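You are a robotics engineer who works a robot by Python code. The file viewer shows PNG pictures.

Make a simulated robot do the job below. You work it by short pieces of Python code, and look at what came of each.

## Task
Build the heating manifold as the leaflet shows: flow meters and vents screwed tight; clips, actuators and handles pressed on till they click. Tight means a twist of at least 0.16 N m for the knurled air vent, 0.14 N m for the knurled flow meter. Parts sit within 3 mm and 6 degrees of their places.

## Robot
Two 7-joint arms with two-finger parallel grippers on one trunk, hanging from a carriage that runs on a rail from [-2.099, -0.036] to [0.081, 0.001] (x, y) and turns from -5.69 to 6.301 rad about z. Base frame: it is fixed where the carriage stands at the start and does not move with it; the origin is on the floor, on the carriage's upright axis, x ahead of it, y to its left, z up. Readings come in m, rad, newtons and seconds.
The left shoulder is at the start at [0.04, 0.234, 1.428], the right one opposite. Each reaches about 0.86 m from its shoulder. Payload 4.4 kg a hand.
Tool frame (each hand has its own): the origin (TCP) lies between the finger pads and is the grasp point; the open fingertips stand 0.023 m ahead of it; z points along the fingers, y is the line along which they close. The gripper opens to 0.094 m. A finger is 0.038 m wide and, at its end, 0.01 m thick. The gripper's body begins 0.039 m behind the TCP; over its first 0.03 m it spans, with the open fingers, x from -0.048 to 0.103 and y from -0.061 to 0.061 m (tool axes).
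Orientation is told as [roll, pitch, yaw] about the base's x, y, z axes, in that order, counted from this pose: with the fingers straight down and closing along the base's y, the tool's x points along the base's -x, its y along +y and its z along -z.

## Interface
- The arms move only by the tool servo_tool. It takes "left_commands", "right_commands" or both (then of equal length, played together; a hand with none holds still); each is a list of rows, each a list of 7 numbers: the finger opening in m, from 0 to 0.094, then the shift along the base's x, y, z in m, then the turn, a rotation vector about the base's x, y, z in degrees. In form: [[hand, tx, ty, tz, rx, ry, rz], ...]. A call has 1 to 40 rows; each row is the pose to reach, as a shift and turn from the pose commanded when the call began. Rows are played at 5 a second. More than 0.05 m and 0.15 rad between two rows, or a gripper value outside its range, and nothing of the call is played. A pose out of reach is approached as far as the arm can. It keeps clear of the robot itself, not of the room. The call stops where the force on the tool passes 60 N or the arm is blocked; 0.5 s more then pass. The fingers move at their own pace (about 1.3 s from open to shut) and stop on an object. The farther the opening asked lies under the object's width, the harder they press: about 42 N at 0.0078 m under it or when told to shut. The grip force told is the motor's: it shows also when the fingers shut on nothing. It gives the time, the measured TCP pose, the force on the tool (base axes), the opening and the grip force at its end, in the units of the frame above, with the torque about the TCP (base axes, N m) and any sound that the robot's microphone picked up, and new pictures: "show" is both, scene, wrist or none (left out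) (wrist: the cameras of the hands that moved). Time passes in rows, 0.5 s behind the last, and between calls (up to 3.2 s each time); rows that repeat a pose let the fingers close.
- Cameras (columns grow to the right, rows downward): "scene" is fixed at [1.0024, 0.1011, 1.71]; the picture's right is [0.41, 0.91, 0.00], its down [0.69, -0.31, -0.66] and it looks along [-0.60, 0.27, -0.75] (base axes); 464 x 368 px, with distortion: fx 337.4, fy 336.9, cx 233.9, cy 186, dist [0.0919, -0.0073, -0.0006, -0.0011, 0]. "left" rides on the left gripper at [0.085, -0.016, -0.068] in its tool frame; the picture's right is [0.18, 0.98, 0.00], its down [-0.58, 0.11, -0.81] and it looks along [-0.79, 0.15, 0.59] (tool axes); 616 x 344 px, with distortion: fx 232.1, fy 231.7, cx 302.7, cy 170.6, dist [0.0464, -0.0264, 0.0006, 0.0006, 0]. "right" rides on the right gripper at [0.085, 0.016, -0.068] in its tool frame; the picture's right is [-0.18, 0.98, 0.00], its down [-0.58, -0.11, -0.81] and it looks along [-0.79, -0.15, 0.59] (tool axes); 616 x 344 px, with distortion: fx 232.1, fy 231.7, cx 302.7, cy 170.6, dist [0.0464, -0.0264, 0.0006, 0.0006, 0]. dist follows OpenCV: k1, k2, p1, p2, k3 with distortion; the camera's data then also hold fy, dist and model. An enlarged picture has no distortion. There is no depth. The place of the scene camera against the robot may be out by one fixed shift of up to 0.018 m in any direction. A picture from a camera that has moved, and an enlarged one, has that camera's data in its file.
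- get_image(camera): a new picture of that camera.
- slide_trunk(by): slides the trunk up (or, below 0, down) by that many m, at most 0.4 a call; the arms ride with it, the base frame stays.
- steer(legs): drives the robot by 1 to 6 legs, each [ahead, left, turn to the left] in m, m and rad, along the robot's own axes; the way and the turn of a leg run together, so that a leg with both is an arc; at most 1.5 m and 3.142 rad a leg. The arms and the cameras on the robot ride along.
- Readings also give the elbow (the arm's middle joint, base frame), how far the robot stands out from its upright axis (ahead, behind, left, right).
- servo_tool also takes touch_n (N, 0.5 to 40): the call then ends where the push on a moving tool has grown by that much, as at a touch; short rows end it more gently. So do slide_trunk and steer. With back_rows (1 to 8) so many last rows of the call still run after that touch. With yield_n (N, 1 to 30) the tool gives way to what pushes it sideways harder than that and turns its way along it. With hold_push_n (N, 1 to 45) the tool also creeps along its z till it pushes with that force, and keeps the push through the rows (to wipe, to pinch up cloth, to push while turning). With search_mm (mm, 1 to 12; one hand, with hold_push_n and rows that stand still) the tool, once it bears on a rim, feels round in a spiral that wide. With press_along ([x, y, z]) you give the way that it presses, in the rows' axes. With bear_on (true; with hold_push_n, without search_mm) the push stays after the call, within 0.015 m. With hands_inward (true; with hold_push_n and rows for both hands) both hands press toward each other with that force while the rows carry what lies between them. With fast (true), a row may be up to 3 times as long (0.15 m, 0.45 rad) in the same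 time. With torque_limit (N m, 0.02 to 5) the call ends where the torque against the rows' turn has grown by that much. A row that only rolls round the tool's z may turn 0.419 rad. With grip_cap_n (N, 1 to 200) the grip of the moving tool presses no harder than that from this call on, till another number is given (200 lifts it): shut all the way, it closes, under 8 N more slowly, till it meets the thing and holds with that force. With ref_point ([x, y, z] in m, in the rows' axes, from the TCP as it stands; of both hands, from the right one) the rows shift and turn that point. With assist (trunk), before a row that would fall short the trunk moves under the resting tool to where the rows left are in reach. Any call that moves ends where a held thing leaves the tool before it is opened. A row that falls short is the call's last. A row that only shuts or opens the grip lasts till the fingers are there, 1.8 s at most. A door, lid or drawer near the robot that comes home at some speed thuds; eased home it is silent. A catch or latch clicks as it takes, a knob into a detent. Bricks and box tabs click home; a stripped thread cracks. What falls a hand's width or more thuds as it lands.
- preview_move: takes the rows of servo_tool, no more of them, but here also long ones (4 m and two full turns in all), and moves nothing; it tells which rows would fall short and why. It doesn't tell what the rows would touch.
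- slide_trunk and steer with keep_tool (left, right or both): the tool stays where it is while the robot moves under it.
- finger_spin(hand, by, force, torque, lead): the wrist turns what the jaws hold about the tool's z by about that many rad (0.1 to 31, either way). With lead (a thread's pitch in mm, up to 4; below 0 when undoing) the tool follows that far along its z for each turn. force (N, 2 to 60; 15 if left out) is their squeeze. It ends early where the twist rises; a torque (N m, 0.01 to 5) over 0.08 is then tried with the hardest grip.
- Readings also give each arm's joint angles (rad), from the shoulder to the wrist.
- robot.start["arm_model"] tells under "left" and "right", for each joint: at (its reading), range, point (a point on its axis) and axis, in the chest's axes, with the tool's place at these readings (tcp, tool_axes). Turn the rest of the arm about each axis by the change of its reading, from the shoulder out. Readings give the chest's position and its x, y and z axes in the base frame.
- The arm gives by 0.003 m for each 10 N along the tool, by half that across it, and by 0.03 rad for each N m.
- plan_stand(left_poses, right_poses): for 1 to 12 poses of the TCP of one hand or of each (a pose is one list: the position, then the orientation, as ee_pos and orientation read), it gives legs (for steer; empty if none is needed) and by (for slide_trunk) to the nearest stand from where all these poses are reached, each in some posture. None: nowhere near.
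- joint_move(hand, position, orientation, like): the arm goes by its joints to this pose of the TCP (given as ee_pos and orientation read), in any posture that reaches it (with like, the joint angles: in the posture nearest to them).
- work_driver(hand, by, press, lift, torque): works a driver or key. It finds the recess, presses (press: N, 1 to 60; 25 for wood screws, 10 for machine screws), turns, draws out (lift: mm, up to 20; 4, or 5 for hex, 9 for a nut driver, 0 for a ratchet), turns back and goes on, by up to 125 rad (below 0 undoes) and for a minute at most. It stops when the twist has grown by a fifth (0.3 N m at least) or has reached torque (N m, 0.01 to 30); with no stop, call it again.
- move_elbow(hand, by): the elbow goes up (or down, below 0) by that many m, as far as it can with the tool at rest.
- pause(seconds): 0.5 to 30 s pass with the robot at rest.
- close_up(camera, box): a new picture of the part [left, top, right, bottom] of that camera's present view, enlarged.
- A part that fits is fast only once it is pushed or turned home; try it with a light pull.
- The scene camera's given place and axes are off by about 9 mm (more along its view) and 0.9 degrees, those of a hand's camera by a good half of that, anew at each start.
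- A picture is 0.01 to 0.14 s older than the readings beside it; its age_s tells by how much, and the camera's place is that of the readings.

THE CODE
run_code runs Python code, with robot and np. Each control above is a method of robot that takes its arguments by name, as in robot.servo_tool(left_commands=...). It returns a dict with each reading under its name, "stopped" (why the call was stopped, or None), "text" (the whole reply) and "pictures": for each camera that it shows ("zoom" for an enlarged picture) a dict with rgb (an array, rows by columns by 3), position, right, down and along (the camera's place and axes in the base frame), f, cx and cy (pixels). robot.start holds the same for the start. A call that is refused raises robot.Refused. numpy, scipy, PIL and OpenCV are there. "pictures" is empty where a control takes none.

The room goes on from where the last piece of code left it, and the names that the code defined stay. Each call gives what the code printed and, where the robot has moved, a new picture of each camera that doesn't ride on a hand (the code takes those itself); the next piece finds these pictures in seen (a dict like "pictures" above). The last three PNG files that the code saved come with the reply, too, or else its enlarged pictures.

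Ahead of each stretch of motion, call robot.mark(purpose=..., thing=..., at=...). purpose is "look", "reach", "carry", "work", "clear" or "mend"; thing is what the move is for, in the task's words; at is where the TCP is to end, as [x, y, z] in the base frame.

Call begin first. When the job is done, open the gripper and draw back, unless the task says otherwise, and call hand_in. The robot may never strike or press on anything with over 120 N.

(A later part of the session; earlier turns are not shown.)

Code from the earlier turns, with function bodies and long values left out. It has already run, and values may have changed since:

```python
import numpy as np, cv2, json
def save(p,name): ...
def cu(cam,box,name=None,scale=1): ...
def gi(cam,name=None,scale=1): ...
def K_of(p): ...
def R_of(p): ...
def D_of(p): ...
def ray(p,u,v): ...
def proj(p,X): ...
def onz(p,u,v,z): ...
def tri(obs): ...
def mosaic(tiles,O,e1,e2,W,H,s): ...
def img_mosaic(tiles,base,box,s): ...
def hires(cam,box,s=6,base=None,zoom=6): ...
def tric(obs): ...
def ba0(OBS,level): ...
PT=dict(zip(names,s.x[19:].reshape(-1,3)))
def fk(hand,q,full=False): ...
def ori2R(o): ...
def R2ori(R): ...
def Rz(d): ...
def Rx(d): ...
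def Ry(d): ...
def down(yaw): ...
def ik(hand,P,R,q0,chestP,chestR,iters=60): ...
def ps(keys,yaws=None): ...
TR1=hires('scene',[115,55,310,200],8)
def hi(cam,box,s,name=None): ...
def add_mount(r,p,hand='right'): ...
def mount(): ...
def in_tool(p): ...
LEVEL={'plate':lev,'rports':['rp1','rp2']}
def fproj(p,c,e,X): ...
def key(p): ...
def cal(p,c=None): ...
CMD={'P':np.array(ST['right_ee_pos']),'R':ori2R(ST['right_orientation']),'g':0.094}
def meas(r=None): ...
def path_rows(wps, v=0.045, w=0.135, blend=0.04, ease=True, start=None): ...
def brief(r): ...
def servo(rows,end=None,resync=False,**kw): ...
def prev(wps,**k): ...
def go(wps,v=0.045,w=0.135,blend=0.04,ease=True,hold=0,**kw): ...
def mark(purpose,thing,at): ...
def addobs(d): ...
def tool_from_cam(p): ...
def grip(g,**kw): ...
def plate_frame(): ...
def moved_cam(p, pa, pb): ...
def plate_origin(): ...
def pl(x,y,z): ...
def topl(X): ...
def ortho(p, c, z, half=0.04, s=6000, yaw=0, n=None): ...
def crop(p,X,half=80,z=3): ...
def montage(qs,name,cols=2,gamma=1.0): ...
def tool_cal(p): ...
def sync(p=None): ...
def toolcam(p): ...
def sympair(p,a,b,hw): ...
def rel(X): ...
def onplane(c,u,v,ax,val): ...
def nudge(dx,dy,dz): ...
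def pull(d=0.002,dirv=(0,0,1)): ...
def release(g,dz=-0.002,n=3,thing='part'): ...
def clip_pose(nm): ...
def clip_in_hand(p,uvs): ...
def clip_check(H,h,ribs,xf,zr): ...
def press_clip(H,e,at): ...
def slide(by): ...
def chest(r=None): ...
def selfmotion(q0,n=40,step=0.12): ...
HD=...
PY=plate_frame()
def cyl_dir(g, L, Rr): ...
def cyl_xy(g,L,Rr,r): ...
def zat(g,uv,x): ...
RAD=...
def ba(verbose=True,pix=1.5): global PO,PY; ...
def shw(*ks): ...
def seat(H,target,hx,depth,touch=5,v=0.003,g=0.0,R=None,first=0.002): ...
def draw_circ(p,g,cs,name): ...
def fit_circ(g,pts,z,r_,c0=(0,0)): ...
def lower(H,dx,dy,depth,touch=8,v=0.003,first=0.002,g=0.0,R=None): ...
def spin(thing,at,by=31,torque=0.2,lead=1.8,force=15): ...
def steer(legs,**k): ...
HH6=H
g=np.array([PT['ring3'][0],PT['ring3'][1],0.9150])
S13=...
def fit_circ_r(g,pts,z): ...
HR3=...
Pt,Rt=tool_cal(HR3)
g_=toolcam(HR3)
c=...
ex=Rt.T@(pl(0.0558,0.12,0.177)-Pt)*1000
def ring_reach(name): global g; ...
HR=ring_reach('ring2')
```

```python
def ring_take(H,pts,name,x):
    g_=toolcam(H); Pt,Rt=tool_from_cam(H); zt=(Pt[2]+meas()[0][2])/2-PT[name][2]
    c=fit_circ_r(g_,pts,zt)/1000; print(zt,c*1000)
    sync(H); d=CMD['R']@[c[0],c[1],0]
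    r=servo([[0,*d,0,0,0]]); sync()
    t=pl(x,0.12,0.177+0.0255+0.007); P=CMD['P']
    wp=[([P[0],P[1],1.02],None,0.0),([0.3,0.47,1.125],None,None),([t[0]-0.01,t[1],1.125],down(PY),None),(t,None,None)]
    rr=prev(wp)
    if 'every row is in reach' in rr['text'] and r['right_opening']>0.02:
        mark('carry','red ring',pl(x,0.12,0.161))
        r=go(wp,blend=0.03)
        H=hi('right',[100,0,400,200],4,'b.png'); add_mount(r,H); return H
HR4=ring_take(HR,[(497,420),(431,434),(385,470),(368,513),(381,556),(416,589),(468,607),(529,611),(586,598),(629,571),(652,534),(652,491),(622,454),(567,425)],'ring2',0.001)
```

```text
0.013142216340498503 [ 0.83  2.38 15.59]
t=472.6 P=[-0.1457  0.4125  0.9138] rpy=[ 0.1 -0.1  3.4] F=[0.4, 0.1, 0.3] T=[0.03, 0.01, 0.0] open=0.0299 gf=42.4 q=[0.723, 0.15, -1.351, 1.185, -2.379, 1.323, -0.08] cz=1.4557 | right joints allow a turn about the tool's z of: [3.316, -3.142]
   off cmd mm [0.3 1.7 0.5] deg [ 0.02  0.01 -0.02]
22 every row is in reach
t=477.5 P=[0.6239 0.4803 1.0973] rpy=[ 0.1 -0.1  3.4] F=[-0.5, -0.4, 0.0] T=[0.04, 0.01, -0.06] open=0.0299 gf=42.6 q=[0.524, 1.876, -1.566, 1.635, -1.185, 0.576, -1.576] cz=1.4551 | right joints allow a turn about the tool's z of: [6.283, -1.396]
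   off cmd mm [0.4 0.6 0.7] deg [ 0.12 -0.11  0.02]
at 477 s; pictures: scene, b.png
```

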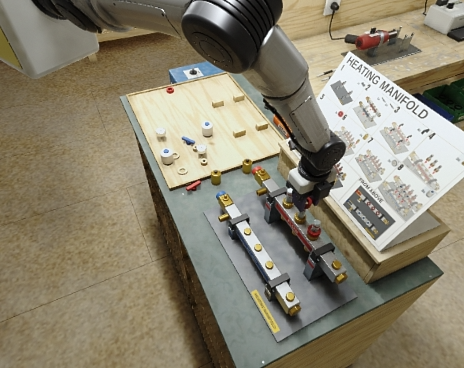

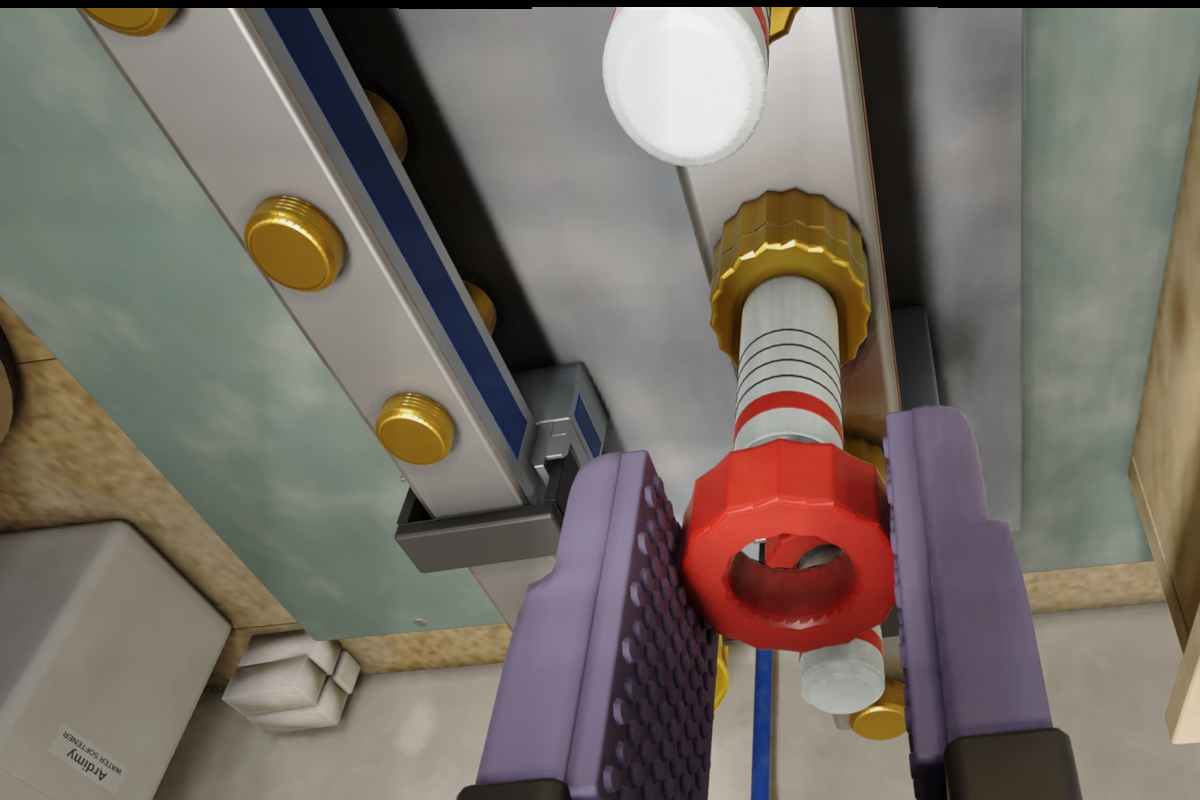

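```python
addobs({'Bp2':[(HR4,290,254)],'Bp3':[(HR4,413,439)],'B2c':[(HR4,583,362)],'R2c':[(HR4,925,306)],'P4':[(HR4,1021,529)],'tabc2':[(HR4,315,640)],'F1':[(HR4,684,93),(S13,525,202)],'F3':[(HR4,842,692),(S13,734,455)]}); RAD['F1']=RAD['F3']=0.0065
LEVEL['F']=['F1','F2','F3']
s=ba(); shw('F1','F2','F3')
Pt,Rt=tool_cal(HR4); print('tool',(topl(Pt)*1000).round(1),(topl(meas()[0])*1000).round(1))
g_=toolcam(HR4)
c=fit_circ_r(g_,[(776,500),(728,512),(694,541),(682,575),(694,608),(722,634),(763,648),(808,651),(852,640),(882,618),(892,545),(871,520),(828,503)],0.0134); print('ring',c)
tb=cyl_xy(g_,[(741,325),(734,430)],[(837,325),(843,430)],0.0084)[0]*1000; print('tube',tb)
ex=Rt.T@(pl(0.0013,0.1198,0.177)-Pt)*1000; print(ex)
e=(np.array([ex[0],(ex[1]+tb[1])/2])-c[:2])/1000; print(e)
if np.abs(e).max()<0.004:
    r=lower(HR4,-e[0],e[1],0.057,touch=10,v=0.005,first=0.003)
    H=hi('right',[220,60,380,220],3,'a.png')
```

```text
right [  0.6  -1.  -10.4] [-0.    0.54  0.04] cost 116.6 rms 0.85 PY 3.43 PO [0.6297 0.3598 0.8872]
  big standc right 1405 447 [-1.   5.5]
{'F1': [-53.0, 119.8, 177.3], 'F2': [1.8, 119.7, 177.3], 'F3': [56.2, 119.9, 177.2]}
tool [  1.6 120.8 210.4] [  1.4 120.6 210.1]
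ring [ 0.37 -0.05 15.28]
tube [ 2.15157776 -0.58642726]
[ 0.35736116 -0.99482414 33.36329341]
[-1.26388361e-05 -7.40625700e-04]
t=480.8 P=[0.6238 0.4782 1.0474] rpy=[-0.1 -0.1  3.4] F=[0.6, 1.7, 0.7] T=[0.04, 0.0, 0.0] open=0.0299 gf=41.8 q=[0.499, 1.765, -1.618, 1.55, -1.164, 0.499, -1.59] cz=1.4532 | right joints allow a turn about the tool's z of: [6.109, -1.396] / stopped in row 14 (right hand): the force on the tool changed by as much as was asked; the commanded pose now lies on the row's line, as far along as the tool got
   off cmd mm [0. 0. 0.] deg [0. 0. 0.]
[  1.2 118.5 160.2]
at 481 s; pictures: scene, a.png
```

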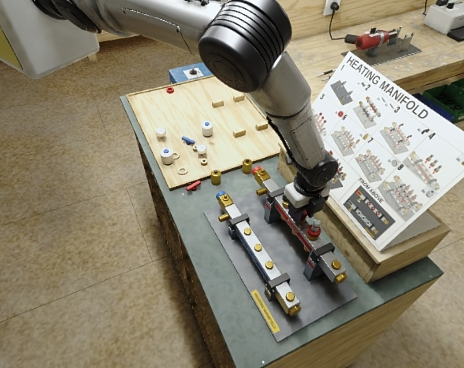

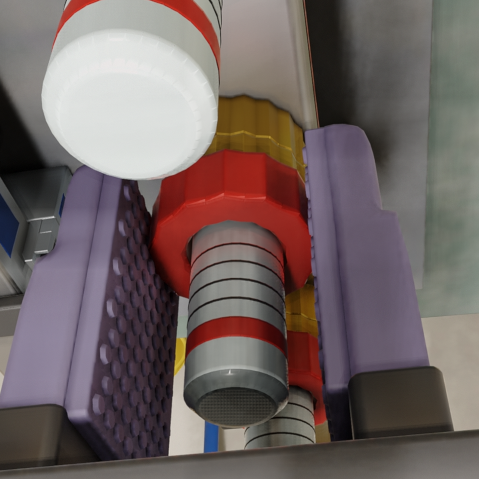

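```python
HR=ring_reach('ring1')
```

```text
24 every row is in reach
t=481.9 P=[0.6238 0.4782 1.0474] rpy=[-0.1 -0.1  3.4] F=[0.0, -0.3, 0.2] T=[-0.03, 0.0, 0.0] open=0.0457 gf=0.1 q=[0.499, 1.765, -1.618, 1.548, -1.164, 0.499, -1.59] cz=1.4533 | right_mean force: [0.07, 0.54, 0.06] / right joints allow a turn about the tool's z of: [6.109, -1.396]
   off cmd mm [0. 0. 0.] deg [0. 0. 0.]
t=487.4 P=[-0.2317  0.3868  0.9137] rpy=[-0.1  0.2  3.4] F=[-0.5, 0.2, -0.1] T=[-0.03, 0.04, -0.01] open=0.05 gf=0.0 q=[0.768, -0.129, -1.332, 0.824, -2.386, 1.265, -0.141] cz=1.4556 | right joints allow a turn about the tool's z of: [3.316, -2.967]
   off cmd mm [ 0.2  0.5 -1.3] deg [-0.12  0.16 -0.05]
at 487 s; pictures: scene, a.png
```

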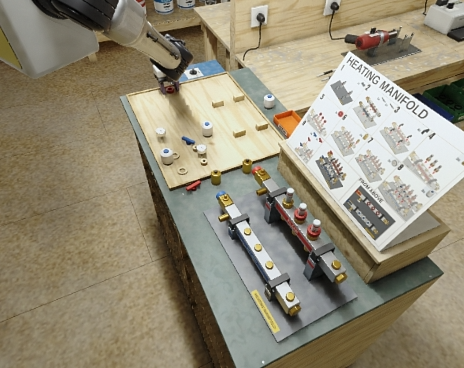

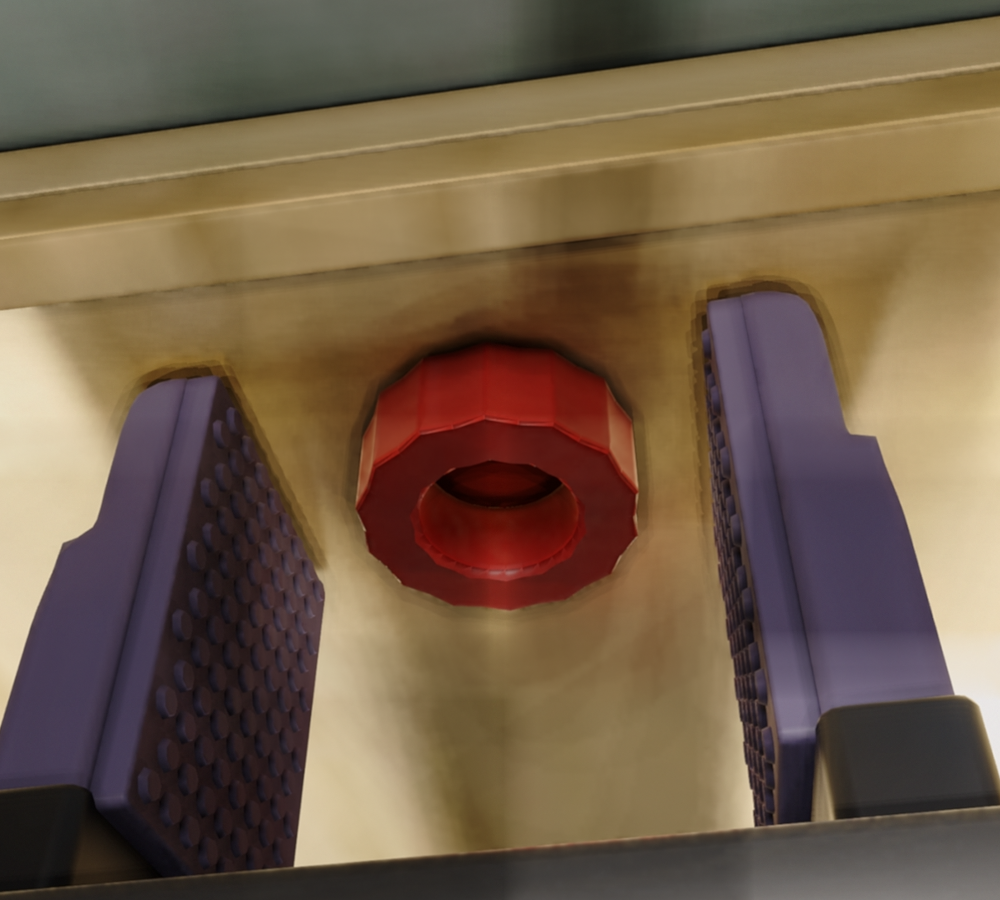

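```python
HR5=ring_take(HR,[(486,419),(419,434),(374,469),(356,511),(369,554),(403,587),(453,606),(514,610),(571,597),(613,571),(637,534),(638,491),(608,453),(554,425)],'ring1',-0.0535)
```

```text
0.014459970676722 [-0.32  0.66 15.71]
t=488.1 P=[-0.2322  0.3869  0.9155] rpy=[0.  0.2 3.4] F=[-0.2, 0.5, 0.3] T=[0.0, -0.02, 0.0] open=0.0299 gf=42.4 q=[0.77, -0.133, -1.332, 0.819, -2.386, 1.264, -0.145] cz=1.4556 | right joints allow a turn about the tool's z of: [3.316, -2.967]
   off cmd mm [-0.9 -0.1  0.8] deg [ 0.09  0.04 -0.01]
23 every row is in reach
t=493.1 P=[0.5705 0.4787 1.0944] rpy=[0.  0.2 3.4] F=[-0.1, -0.6, 0.3] T=[0.01, 0.01, 0.01] open=0.0299 gf=42.0 q=[0.38, 1.874, -1.414, 1.78, -1.367, 0.543, -1.307] cz=1.4553 | right joints allow a turn about the tool's z of: [6.283, -1.745]
   off cmd mm [ 1.4  2.3 -2.3] deg [-0.01  0.17 -0.05]
at 493 s; pictures: scene, b.png
```

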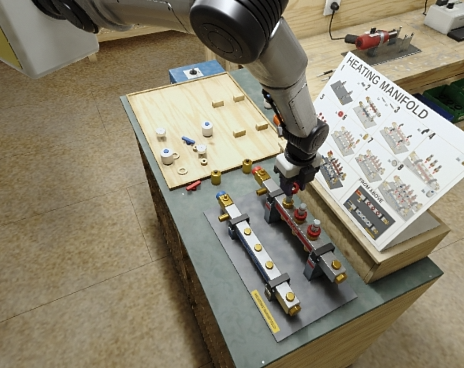

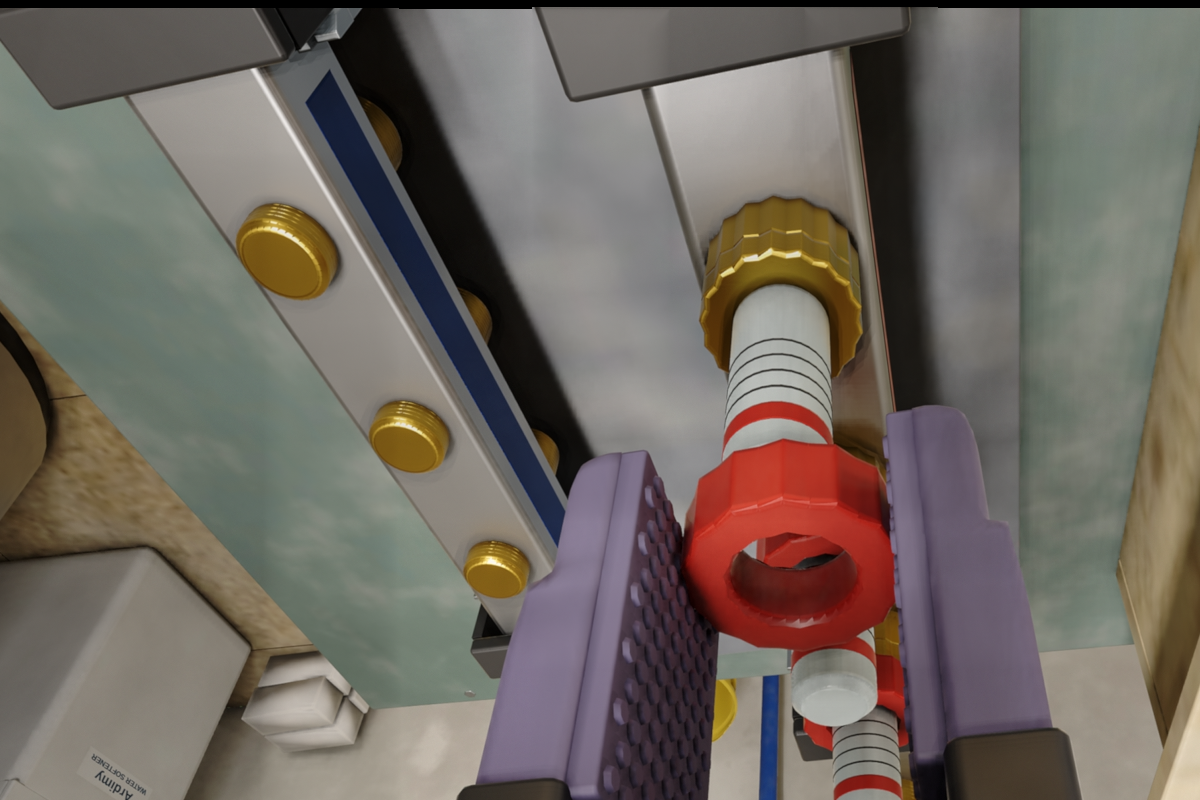

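```python
addobs({'Bp1':[(HR5,283,262)],'Bp2':[(HR5,406,447)],'Bp3':[(HR5,495,579)],'tabc2':[(HR5,372,709)],'F2':[(HR5,834,706)],'standc':[(HR5,1116,568)]})
s=ba(); shw('F1','F2','F3')
Pt,Rt=tool_cal(HR5); print('tool',(topl(Pt)*1000).round(1),(topl(meas()[0])*1000).round(1))
g_=toolcam(HR5)
c=fit_circ_r(g_,[(777,499),(730,511),(696,540),(684,574),(696,606),(724,632),(765,646),(810,649),(852,639),(882,617),(892,545),(871,519),(829,502)],0.0145); print('ring',c)
tb=cyl_xy(g_,[(732,330),(724,440)],[(829,330),(834,440)],0.0084)[0]*1000; print('tube',tb)
ex=Rt.T@(pl(-0.0535,0.1199,0.177)-Pt)*1000; print(ex)
e=(np.array([ex[0],(ex[1]+tb[1])/2])-c[:2])/1000; print(e)
if np.abs(e).max()<0.004:
    r=lower(HR5,-e[0],e[1],0.055,touch=10,v=0.005,first=0.0015)
    H=hi('right',[220,60,380,220],3,'a.png')
```

```text
right [  0.6  -1.1 -10.4] [-0.01  0.55  0.04] cost 120.3 rms 0.84 PY 3.43 PO [0.6296 0.3598 0.8872]
{'F1': [-53.0, 119.7, 177.2], 'F2': [1.8, 119.5, 177.2], 'F3': [56.2, 119.9, 177.1]}
tool [-52.1 121.9 207.5] [-51.9 122.2 207.2]
ring [-0.55 -0.07 15.31]
tube [ 2.56724266 -1.97694809]
[ 1.20542589 -1.97738205 30.49195499]
[ 0.00175543 -0.00190717]
t=496.3 P=[0.5676 0.4756 1.0482] rpy=[0.  0.2 3.4] F=[0.6, 0.8, -0.5] T=[0.02, -0.01, 0.02] open=0.0299 gf=41.8 q=[0.342, 1.772, -1.435, 1.712, -1.426, 0.48, -1.257] cz=1.4552 | right joints allow a turn about the tool's z of: [4.189, -1.745] / stopped in row 13 (right hand): the force on the tool changed by as much as was asked; the commanded pose now lies on the row's line, as far along as the tool got
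   off cmd mm [0. 0. 0.] deg [0. 0. 0.]
[-55.  119.3 161. ]
at 496 s; pictures: scene, a.png
```

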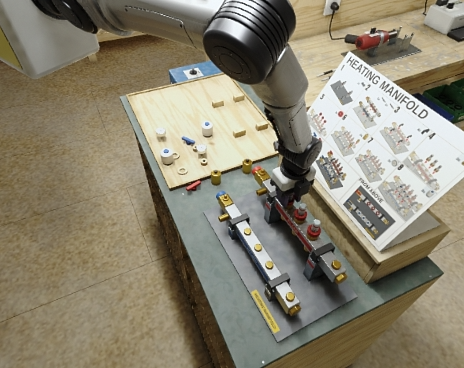

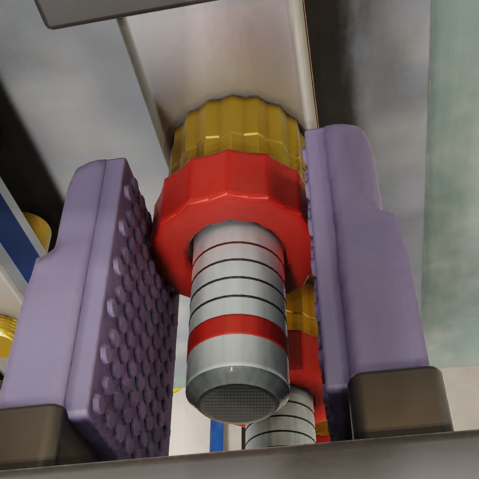

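```python
v2=PT['vent2top']; v1=onz(cal(TR1),806,928,v2[2]); print(v1,v2,tric([(TR1,806,928),(HH6,771,537)]))
P=CMD['P']
wp=[([P[0],P[1],1.115],None,0.046),([v1[0]+0.06,v1[1]+0.04,1.10],None,0.055),([v1[0],v1[1],1.075],down(PY),None)]
rr=prev(wp)
if 'every row is in reach' in rr['text']:
    r=release(0.046,dz=0,thing='red ring')
    mark('reach','air vent',[v1[0],v1[1],0.923])
    r=go(wp,blend=0.025)
    r=steer([[0,0,-0.42]],keep_tool='right')
    r=slide(-0.095)
    H=hi('right',[130,0,480,220],4,'a.png'); add_mount(r,H); HV=H
```

```text
[0.31437578 0.37143549 0.93399827] [0.30806993 0.48624146 0.93399827] (array([0.31255495, 0.37220465, 0.93221114]), array([0.00021412, 0.00021412]))
10 every row is in reach
t=497.4 P=[0.5676 0.4756 1.0481] rpy=[0.  0.2 3.4] F=[0.7, 0.0, -1.1] T=[0.0, -0.05, -0.03] open=0.0461 gf=0.0 q=[0.342, 1.772, -1.435, 1.71, -1.426, 0.48, -1.257] cz=1.4553 | right_mean force: [0.06, 0.03, -0.38] / right joints allow a turn about the tool's z of: [4.189, -1.745]
   off cmd mm [ 0.   0.  -0.1] deg [0. 0. 0.]
t=499.9 P=[0.3138 0.3722 1.0759] rpy=[-0.2 -0.6  3.4] F=[0.4, 0.1, -0.4] T=[-0.01, 0.01, 0.0] open=0.0549 gf=0.0 q=[0.316, 1.55, -1.215, 2.405, -2.33, 1.042, -0.058] cz=1.4553 | right joints allow a turn about the tool's z of: [2.967, -2.793]
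   off cmd mm [-0.6  0.8  0.9] deg [-0.14 -0.58 -0.05]
t=503.7 P=[0.3122 0.3719 1.0748] rpy=[-0.3 -0.2  3.4] F=[0.7, -0.2, 0.1] T=[0.0, -0.03, 0.03] open=0.0549 gf=0.0 q=[0.646, 1.028, -1.187, 2.189, -2.182, 1.484, -0.447] cz=1.4532 | 
[0.0811, 0.0052, 1.654]
t=505.5 P=[0.3115 0.3733 0.9811] rpy=[-0.1 -0.2  3.4] F=[0.3, -0.3, -0.2] T=[0.03, 0.01, -0.01] open=0.0549 gf=0.1 q=[0.646, 1.028, -1.187, 2.19, -2.182, 1.484, -0.445] cz=1.3579 |
at 505 s; pictures: scene, a.png
```

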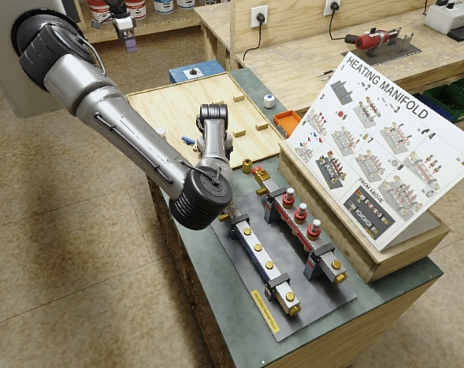

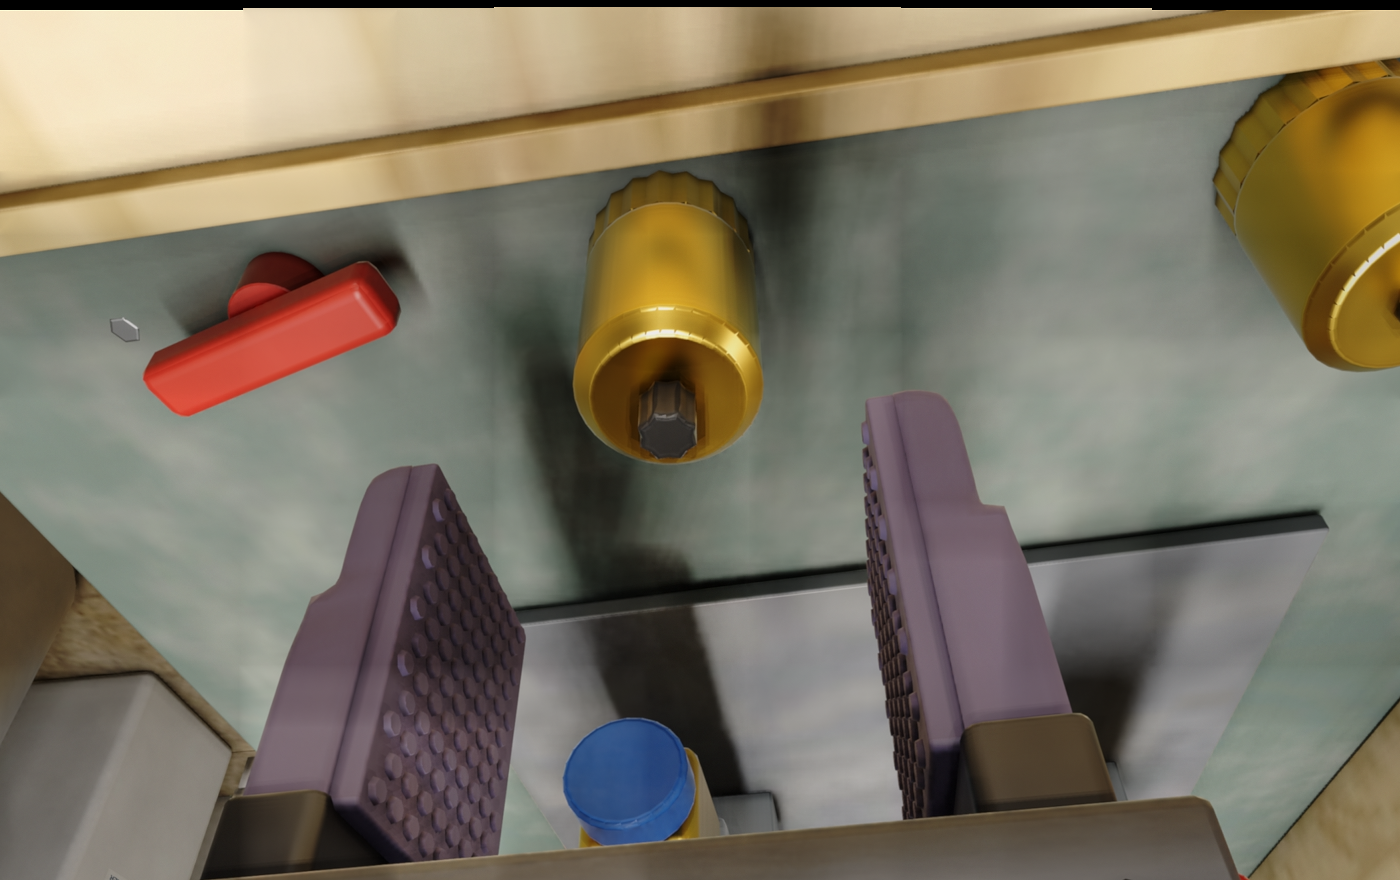

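```python
addobs({'v1':[(HV,667,438),(TR1,806,928),(HH6,771,537)],'P2':[(HV,1328,528)],'bolt2':[(HV,124,330),(TR1,544,1108),(HH6,968,423)],'vent2top':[(HD,1262,752)]})
LEVEL['v']=['v1','vent2top']
s=ba(); print(PT['v1'],PT['vent2top'],PT['bolt2'])
c=cal(HV); rr_=0.0155
d=ray(c,668,171); xx=PT['v1'][0]-rr_; print('base near',c['position']+d*(xx-c['position'][0])/d[0])
print(fit_circ_r(c,[(573,382),(764,380),(668,463),(600,440),(740,438)],PT['v1'][2]-0.011))
Pg,Rg=sync(HV); g=np.array([PT['v1'][0],PT['v1'][1],0.8795+0.043])
r=go([(g+[0,0,0.03],down(PY),None),(g,None,None)],v=0.025,blend=0.01)
H=hi('right',[200,20,400,220],5,'a.png'); add_mount(r,H); HV2=H
```

```text
right [  0.7  -1.1 -10.5] [-0.05  0.55  0.05] cost 123.0 rms 0.84 PY 3.42 PO [0.6297 0.36   0.8871]
[0.31437335 0.3712402  0.93382644] [0.3077113  0.48657269 0.93368465] [0.31660103 0.25533467 0.87993066]
base near [0.29887335 0.37273795 0.87836693]
[313.32 371.37  15.99]
t=506.7 P=[0.3141 0.3701 0.9211] rpy=[-0.3 -0.2  3.4] F=[-0.5, -0.8, -0.6] T=[0.0, 0.02, 0.01] open=0.0549 gf=0.1 q=[0.572, 0.984, -1.232, 2.068, -2.278, 1.375, -0.482] cz=1.3578 | right joints allow a turn about the tool's z of: [4.189, -2.793]
   off cmd mm [-0.3 -1.1 -1.4] deg [-0.33 -0.19  0.02]
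at 507 s; pictures: scene, a.png
```

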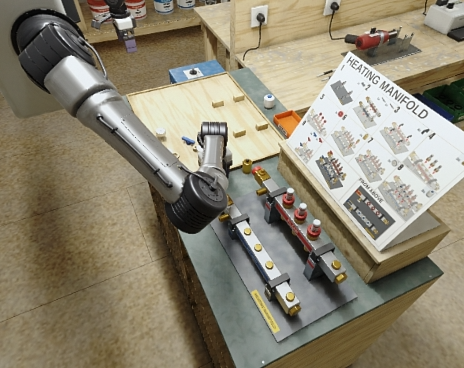

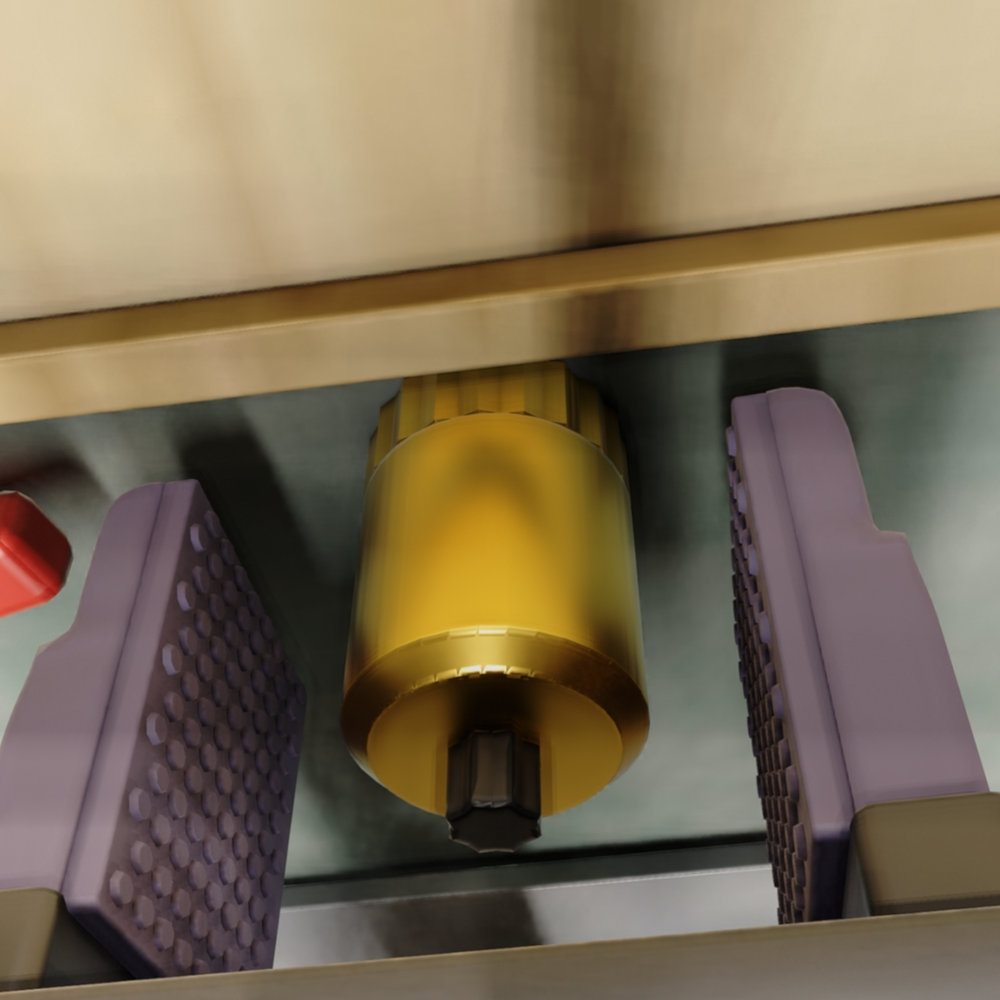

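```python
g_=toolcam(HV2)
xy=cyl_xy(g_,[(363,520),(352,610),(342,700)],[(632,520),(640,610),(649,700)],0.016); print(xy)
X,res=tric([(HV,667,438),(HV2,494,830),(TR1,806,928)]); print(X,res)
Pt,Rt=tool_from_cam(HV2); e=Rt.T@(PT['v1']-(Pt+meas()[0])/2); print((e*1000).round(1))
d_=ray(g_,494,830); print(g_['position']+d_*(e[2]-g_['position'][2])/d_[2], zat(g_,(497,412),0.016),zat(g_,(495,628),0.016))
sync(HV2); d=CMD['R']@[0.4*xy[0][0]+0.6*e[0],xy[0][1],0]; print(d)
r=servo([[0,*d,0,0,0]]); sync()
HVZ=CMD['P'][2]-0.8790; print(HVZ)
t=pl(0.146,0.0004,0.0745+HVZ+0.007); P=CMD['P']
wp=[([P[0],P[1],1.05],None,0.0),([t[0]-0.02,t[1],1.05],down(PY),None),(t,None,None)]
rr=prev(wp)
if 'every row is in reach' in rr['text'] and r['right_opening']>0.02:
    mark('carry','air vent',t-[0,0,0.008])
    r=go(wp,blend=0.025)
    H=hi('right',[160,0,560,220],4,'b.png'); add_mount(r,H); HV3=H
```

```text
(array([-0.00032174,  0.00053118]), array([20.51, 20.62, 20.66]), array([1.39, 1.44, 1.41]))
[0.31421675 0.37143581 0.93375011] [0.00036978 0.00033076 0.00010194]
[ -0.8   0.4 -12.6]
[-0.00039342  0.0003223  -0.01263784] [16.          3.66392014 30.12344382] [16.          3.55136892 -1.26398327]
[ 5.76888721e-04  5.67357353e-04 -8.34914583e-07]
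t=507.7 P=[0.3147 0.3709 0.9219] rpy=[-0.1  0.1  3.4] F=[1.2, -0.6, -0.5] T=[-0.02, -0.02, 0.01] open=0.0308 gf=42.1 q=[0.571, 0.99, -1.229, 2.068, -2.276, 1.365, -0.487] cz=1.3578 | right joints allow a turn about the tool's z of: [4.189, -2.793]
   off cmd mm [ 0.5 -0.4  0.7] deg [ 0.24  0.27 -0.05]
0.04290000000000005
16 every row is in reach
t=511.3 P=[0.7751 0.3693 1.0114] rpy=[0.  0.1 3.4] F=[0.1, -0.9, -1.3] T=[0.02, 0.01, -0.02] open=0.0308 gf=42.3 q=[0.51, 1.607, -1.141, 1.333, -1.36, 0.97, -1.876] cz=1.3578 | right joints allow a turn about the tool's z of: [4.887, -1.047]
   off cmd mm [-0.3  0.2 -0.1] deg [-0.    0.06  0.02]
at 511 s; pictures: scene, b.png
```

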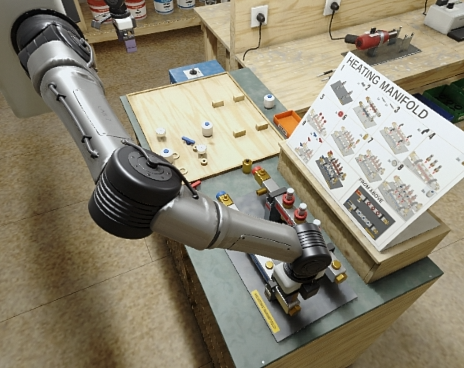

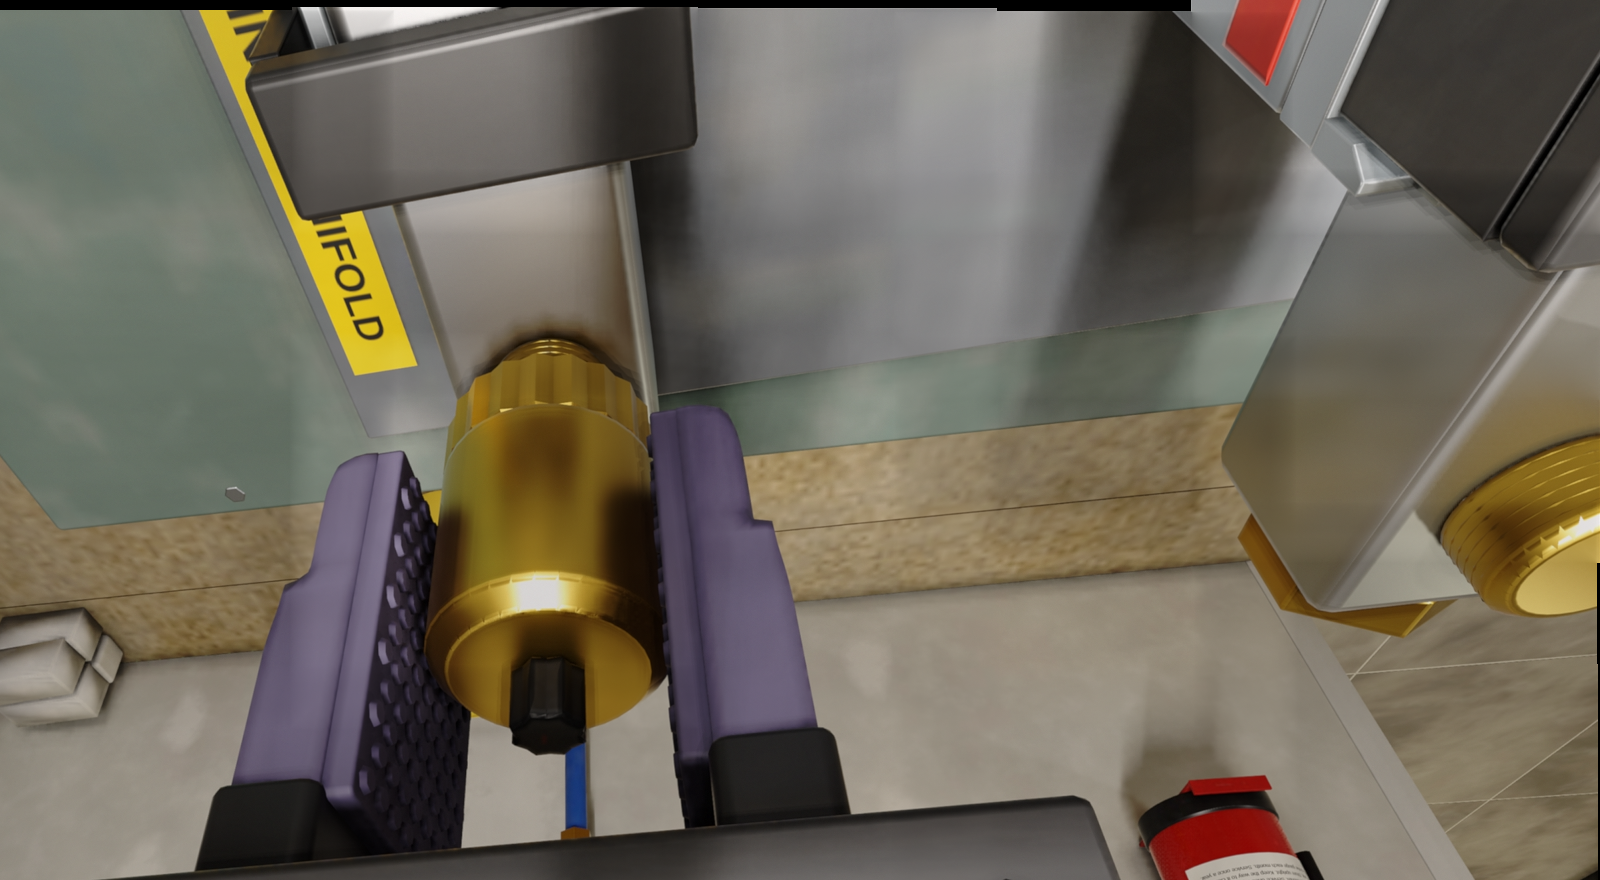

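```python
addobs({'Y3':[(HV3,355,376)],'Y4':[(HV3,417,365)],'P3':[(HV3,368,438)],'tabc2':[(HV3,60,529)]})
s=ba(); shw('Bp4','Bp3','Rp4')
Pt,Rt=tool_cal(HV3); print('tool',(topl(Pt)*1000).round(1),(topl(meas()[0])*1000).round(1),np.degrees(R2ori(Rt)).round(2))
g_=toolcam(HV3)
xy=cyl_xy(g_,[(441,490),(433,570),(425,640)],[(652,490),(660,570),(667,640)],0.016); print(xy[0],zat(g_,(547,354),0.0163))
zb=topl(Pt)[2]-0.065
c,_=fit_circ(g_,[(550,338),(520,343),(503,354),(580,344),(598,357)],zb,0.0103); ex=Rt.T@(pl(0.1459,0.0004,0.065)-Pt)*1000
print(zb,c,_,'expected',ex.round(1))
e=(c+ex[:2])/2/1000; print(e)
if np.abs(e).max()<0.004:
    r=lower(HV3,-e[0],e[1],0.018,first=0.002)
    H=hi('right',[220,50,380,200],4); g_=toolcam(H)
    draw_circ(H,g_,[((0,0,topl(meas()[0])[2]-0.065),0.0103,(255,0,0)),((0.000,0,0.0425),0.0163,(0,255,0))],'a.png')
```

```text
right [  0.6  -1.1 -10.6] [-0.05  0.56  0.05] cost 124.4 rms 0.84 PY 3.41 PO [0.6298 0.3599 0.8872]
{'Bp4': [146.3, 0.1, 75.0], 'Bp3': [56.1, 0.4, 74.2], 'Rp4': [145.0, 119.7, 126.2]}
tool [145.2   1.4 123.3] [145.6   0.7 124.2] [-0.03  0.15  3.47]
[-0.00145162 -0.00125389] [16.3         2.11531817 42.66267374]
0.058273646608763385 [-1.27 -1.1 ] [-0.17  0.03  0.09  0.04  0.08] expected [-0.9 -0.9 58.3]
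[-0.00106231 -0.00101712]
t=513.4 P=[0.7769 0.3675 1.0008] rpy=[0.  0.1 3.4] F=[-0.8, 0.2, 0.6] T=[0.05, 0.01, -0.02] open=0.0308 gf=42.0 q=[0.499, 1.592, -1.147, 1.312, -1.356, 0.953, -1.888] cz=1.3577 | right joints allow a turn about the tool's z of: [4.887, -1.047] / stopped in row 8 (right hand): the force on the tool changed by as much as was asked; the commanded pose now lies on the row's line, as far along as the tool got
   off cmd mm [0. 0. 0.] deg [0. 0. 0.]
[147.3  -1.2 113.6]
at 513 s; pictures: scene, a.png
```

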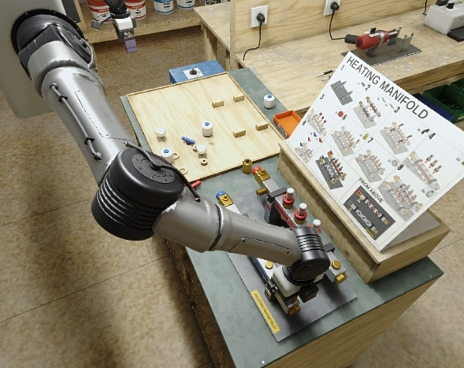

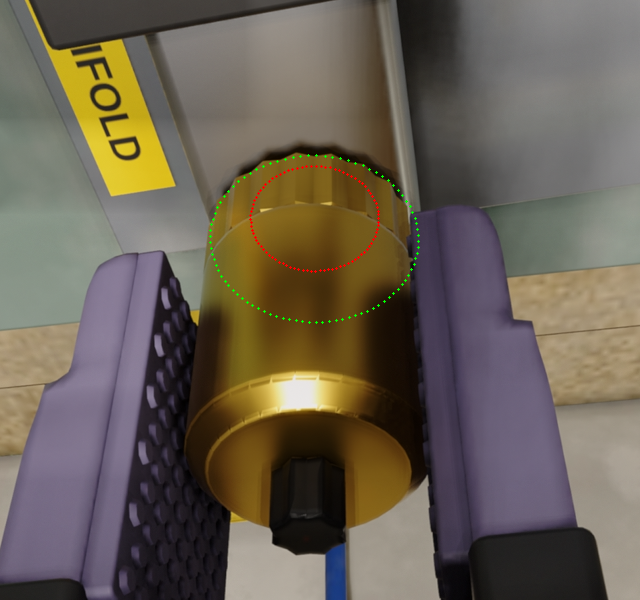

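```python
r=spin('air vent',pl(0.146,0,0.108),lead=1.8,torque=0.23)
if not r['stopped'] and 'twist' not in r['text'] and 'pop' not in r['text']:
    r=spin('air vent',pl(0.146,0,0.108),by=14,lead=1.8,torque=0.23)
H=hi('right',[140,0,480,220],3,'a.png'); HV6=H
```

```text
t=584.8 P=[0.7757 0.369  0.996 ] rpy=[   0.     0.3 -112.4] F=[-0.4, -0.1, 0.0] T=[0.01, 0.01, 0.03] open=0.0487 gf=0.1 q=[0.101, 1.592, -0.77, 1.316, -1.351, 0.927, 0.14] cz=1.3578 | right_mean force: [0.1, 0.07, 0.15] / fingers rolled: 18.483 / strokes: 8 / stopped: the twist at the wrist rose to the torque asked for
[146.2   0.4 108.8]
at 585 s; pictures: scene, a.png
```

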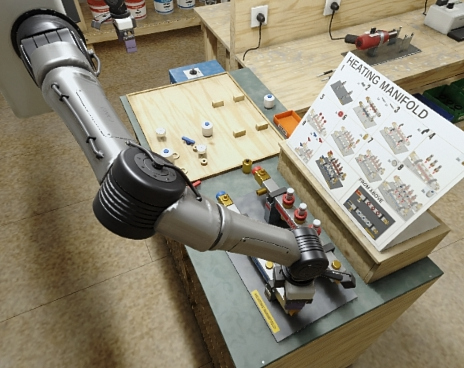

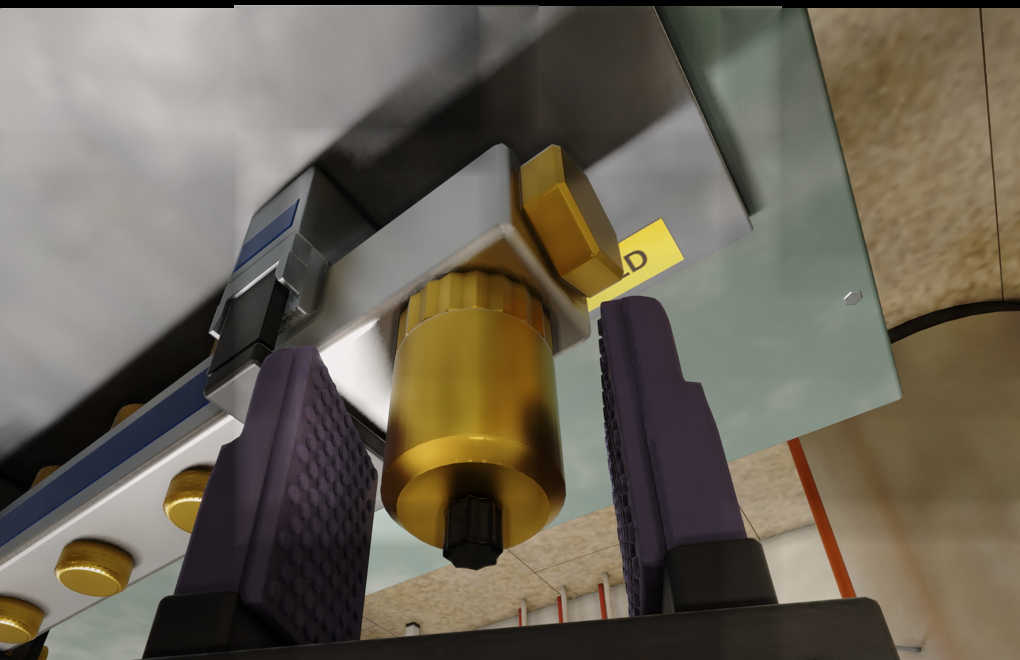

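```python
print(zat(toolcam(HV6),(476,270),0.0163))
addobs({'Y3':[(HV6,684,259)],'Y4':[(HV6,662,218)],'P3':[(HV6,753,230)],'tabc2':[(HV6,902,398)],'Bp2':[(HV6,93,576)]})
s=ba()
P=CMD['P']; g=np.array([PT['vent2top'][0],PT['vent2top'][1],0.8795+0.043]); print(g)
wp=[([P[0],P[1],1.07],None,0.05),([0.42,0.38,1.07],down(-10),0.055),([g[0],g[1]-0.005,1.02],down(PY),None),(g+[0,0,0.035],None,None),(g,None,None)]
rr=prev(wp)
if 'every row is in reach' in rr['text']:
    mark('reach','air vent',g)
    r=go(wp,blend=0.025)
    H=hi('right',[200,20,400,220],5,'a.png'); add_mount(r,H); HW2=H
```

```text
[16.3         3.23985419 40.94080684]
right [  0.7  -1.1 -10.5] [-0.05  0.55  0.04] cost 127.2 rms 0.85 PY 3.41 PO [0.6299 0.3599 0.8871]
[0.30780352 0.48655956 0.9225    ]
23 every row is in reach
t=589.9 P=[0.3083 0.4852 0.9225] rpy=[ 0.2 -0.1  3.7] F=[-0.4, -0.1, -0.3] T=[0.01, -0.01, -0.02] open=0.0544 gf=0.0 q=[0.511, 0.733, -0.86, 1.728, -2.297, 1.546, -0.827] cz=1.3578 | right joints allow a turn about the tool's z of: [4.363, -2.269]
   off cmd mm [ 0.5 -1.4  0. ] deg [ 0.18 -0.1   0.31]
at 590 s; pictures: scene, a.png
```

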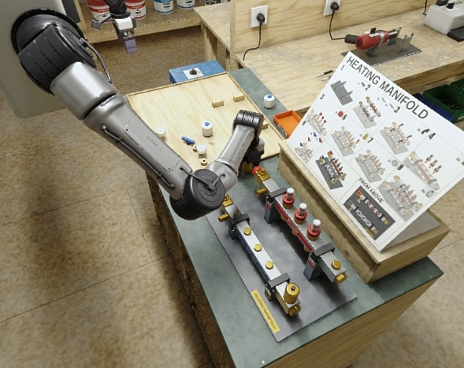

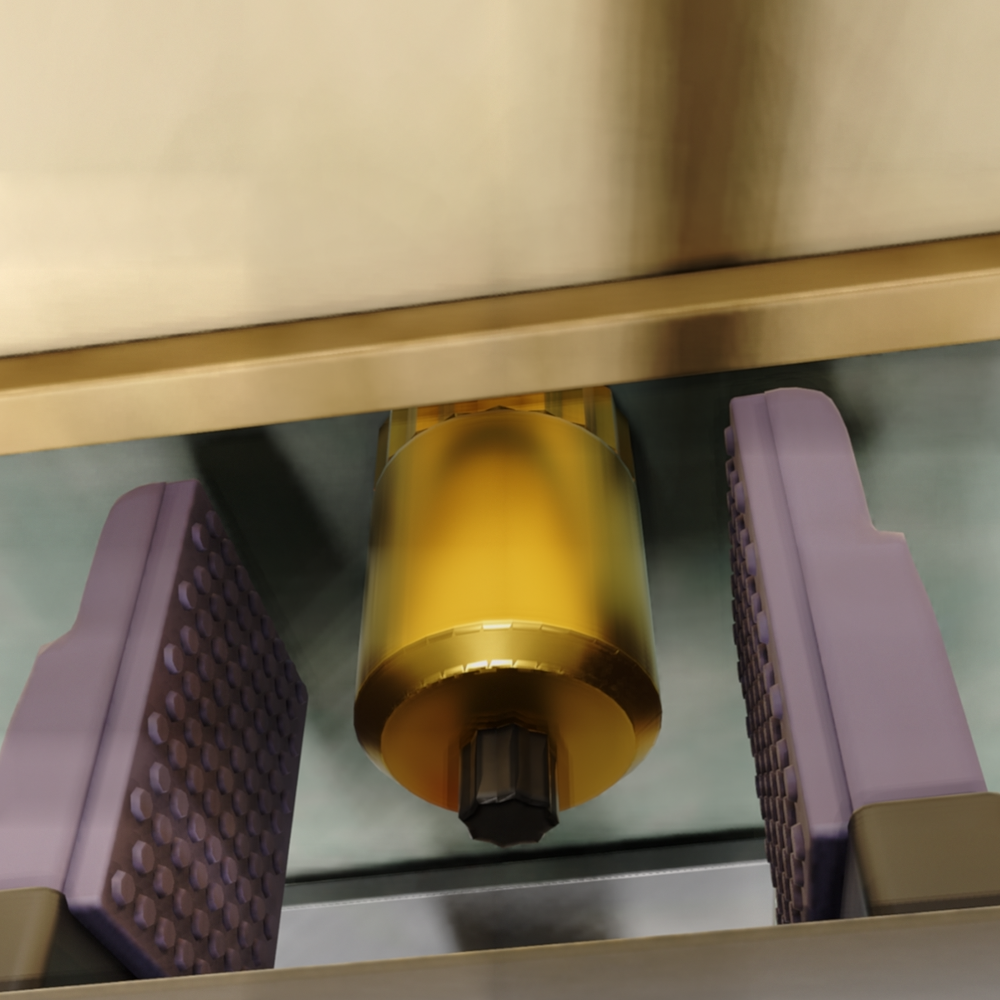

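```python
S14=hi('scene',[262,272,322,322],14,'a.png')
print(proj(cal(S14),pl(0.146,0.0002,0.1195)),proj(cal(S14),pl(0.146,0.0002,0.1225)))
Pt,Rt=tool_cal(HV6); print(topl(Pt)*1000)
c=cal(HV6); 
for uv in ((473,549),): 
    d=Rz(-PY)@ray(c,*uv); o=topl(c['position']); tt=((np.array([0.146,0.0002])-o[:2])@d[:2])/(d[:2]@d[:2]); print((o+d*tt)*1000)
q=crop(HV6,pl(0.146,0.01,0.068),100,4); save(q,'b.png')
```

```text
[[424.87356183 209.88609584]] [[427.54878013 201.6827066 ]]
[145.23168093   0.94232513 109.24571995]
[145.02413574   0.94039447 120.31979271]
at 590 s; pictures: a.png, b.png
```

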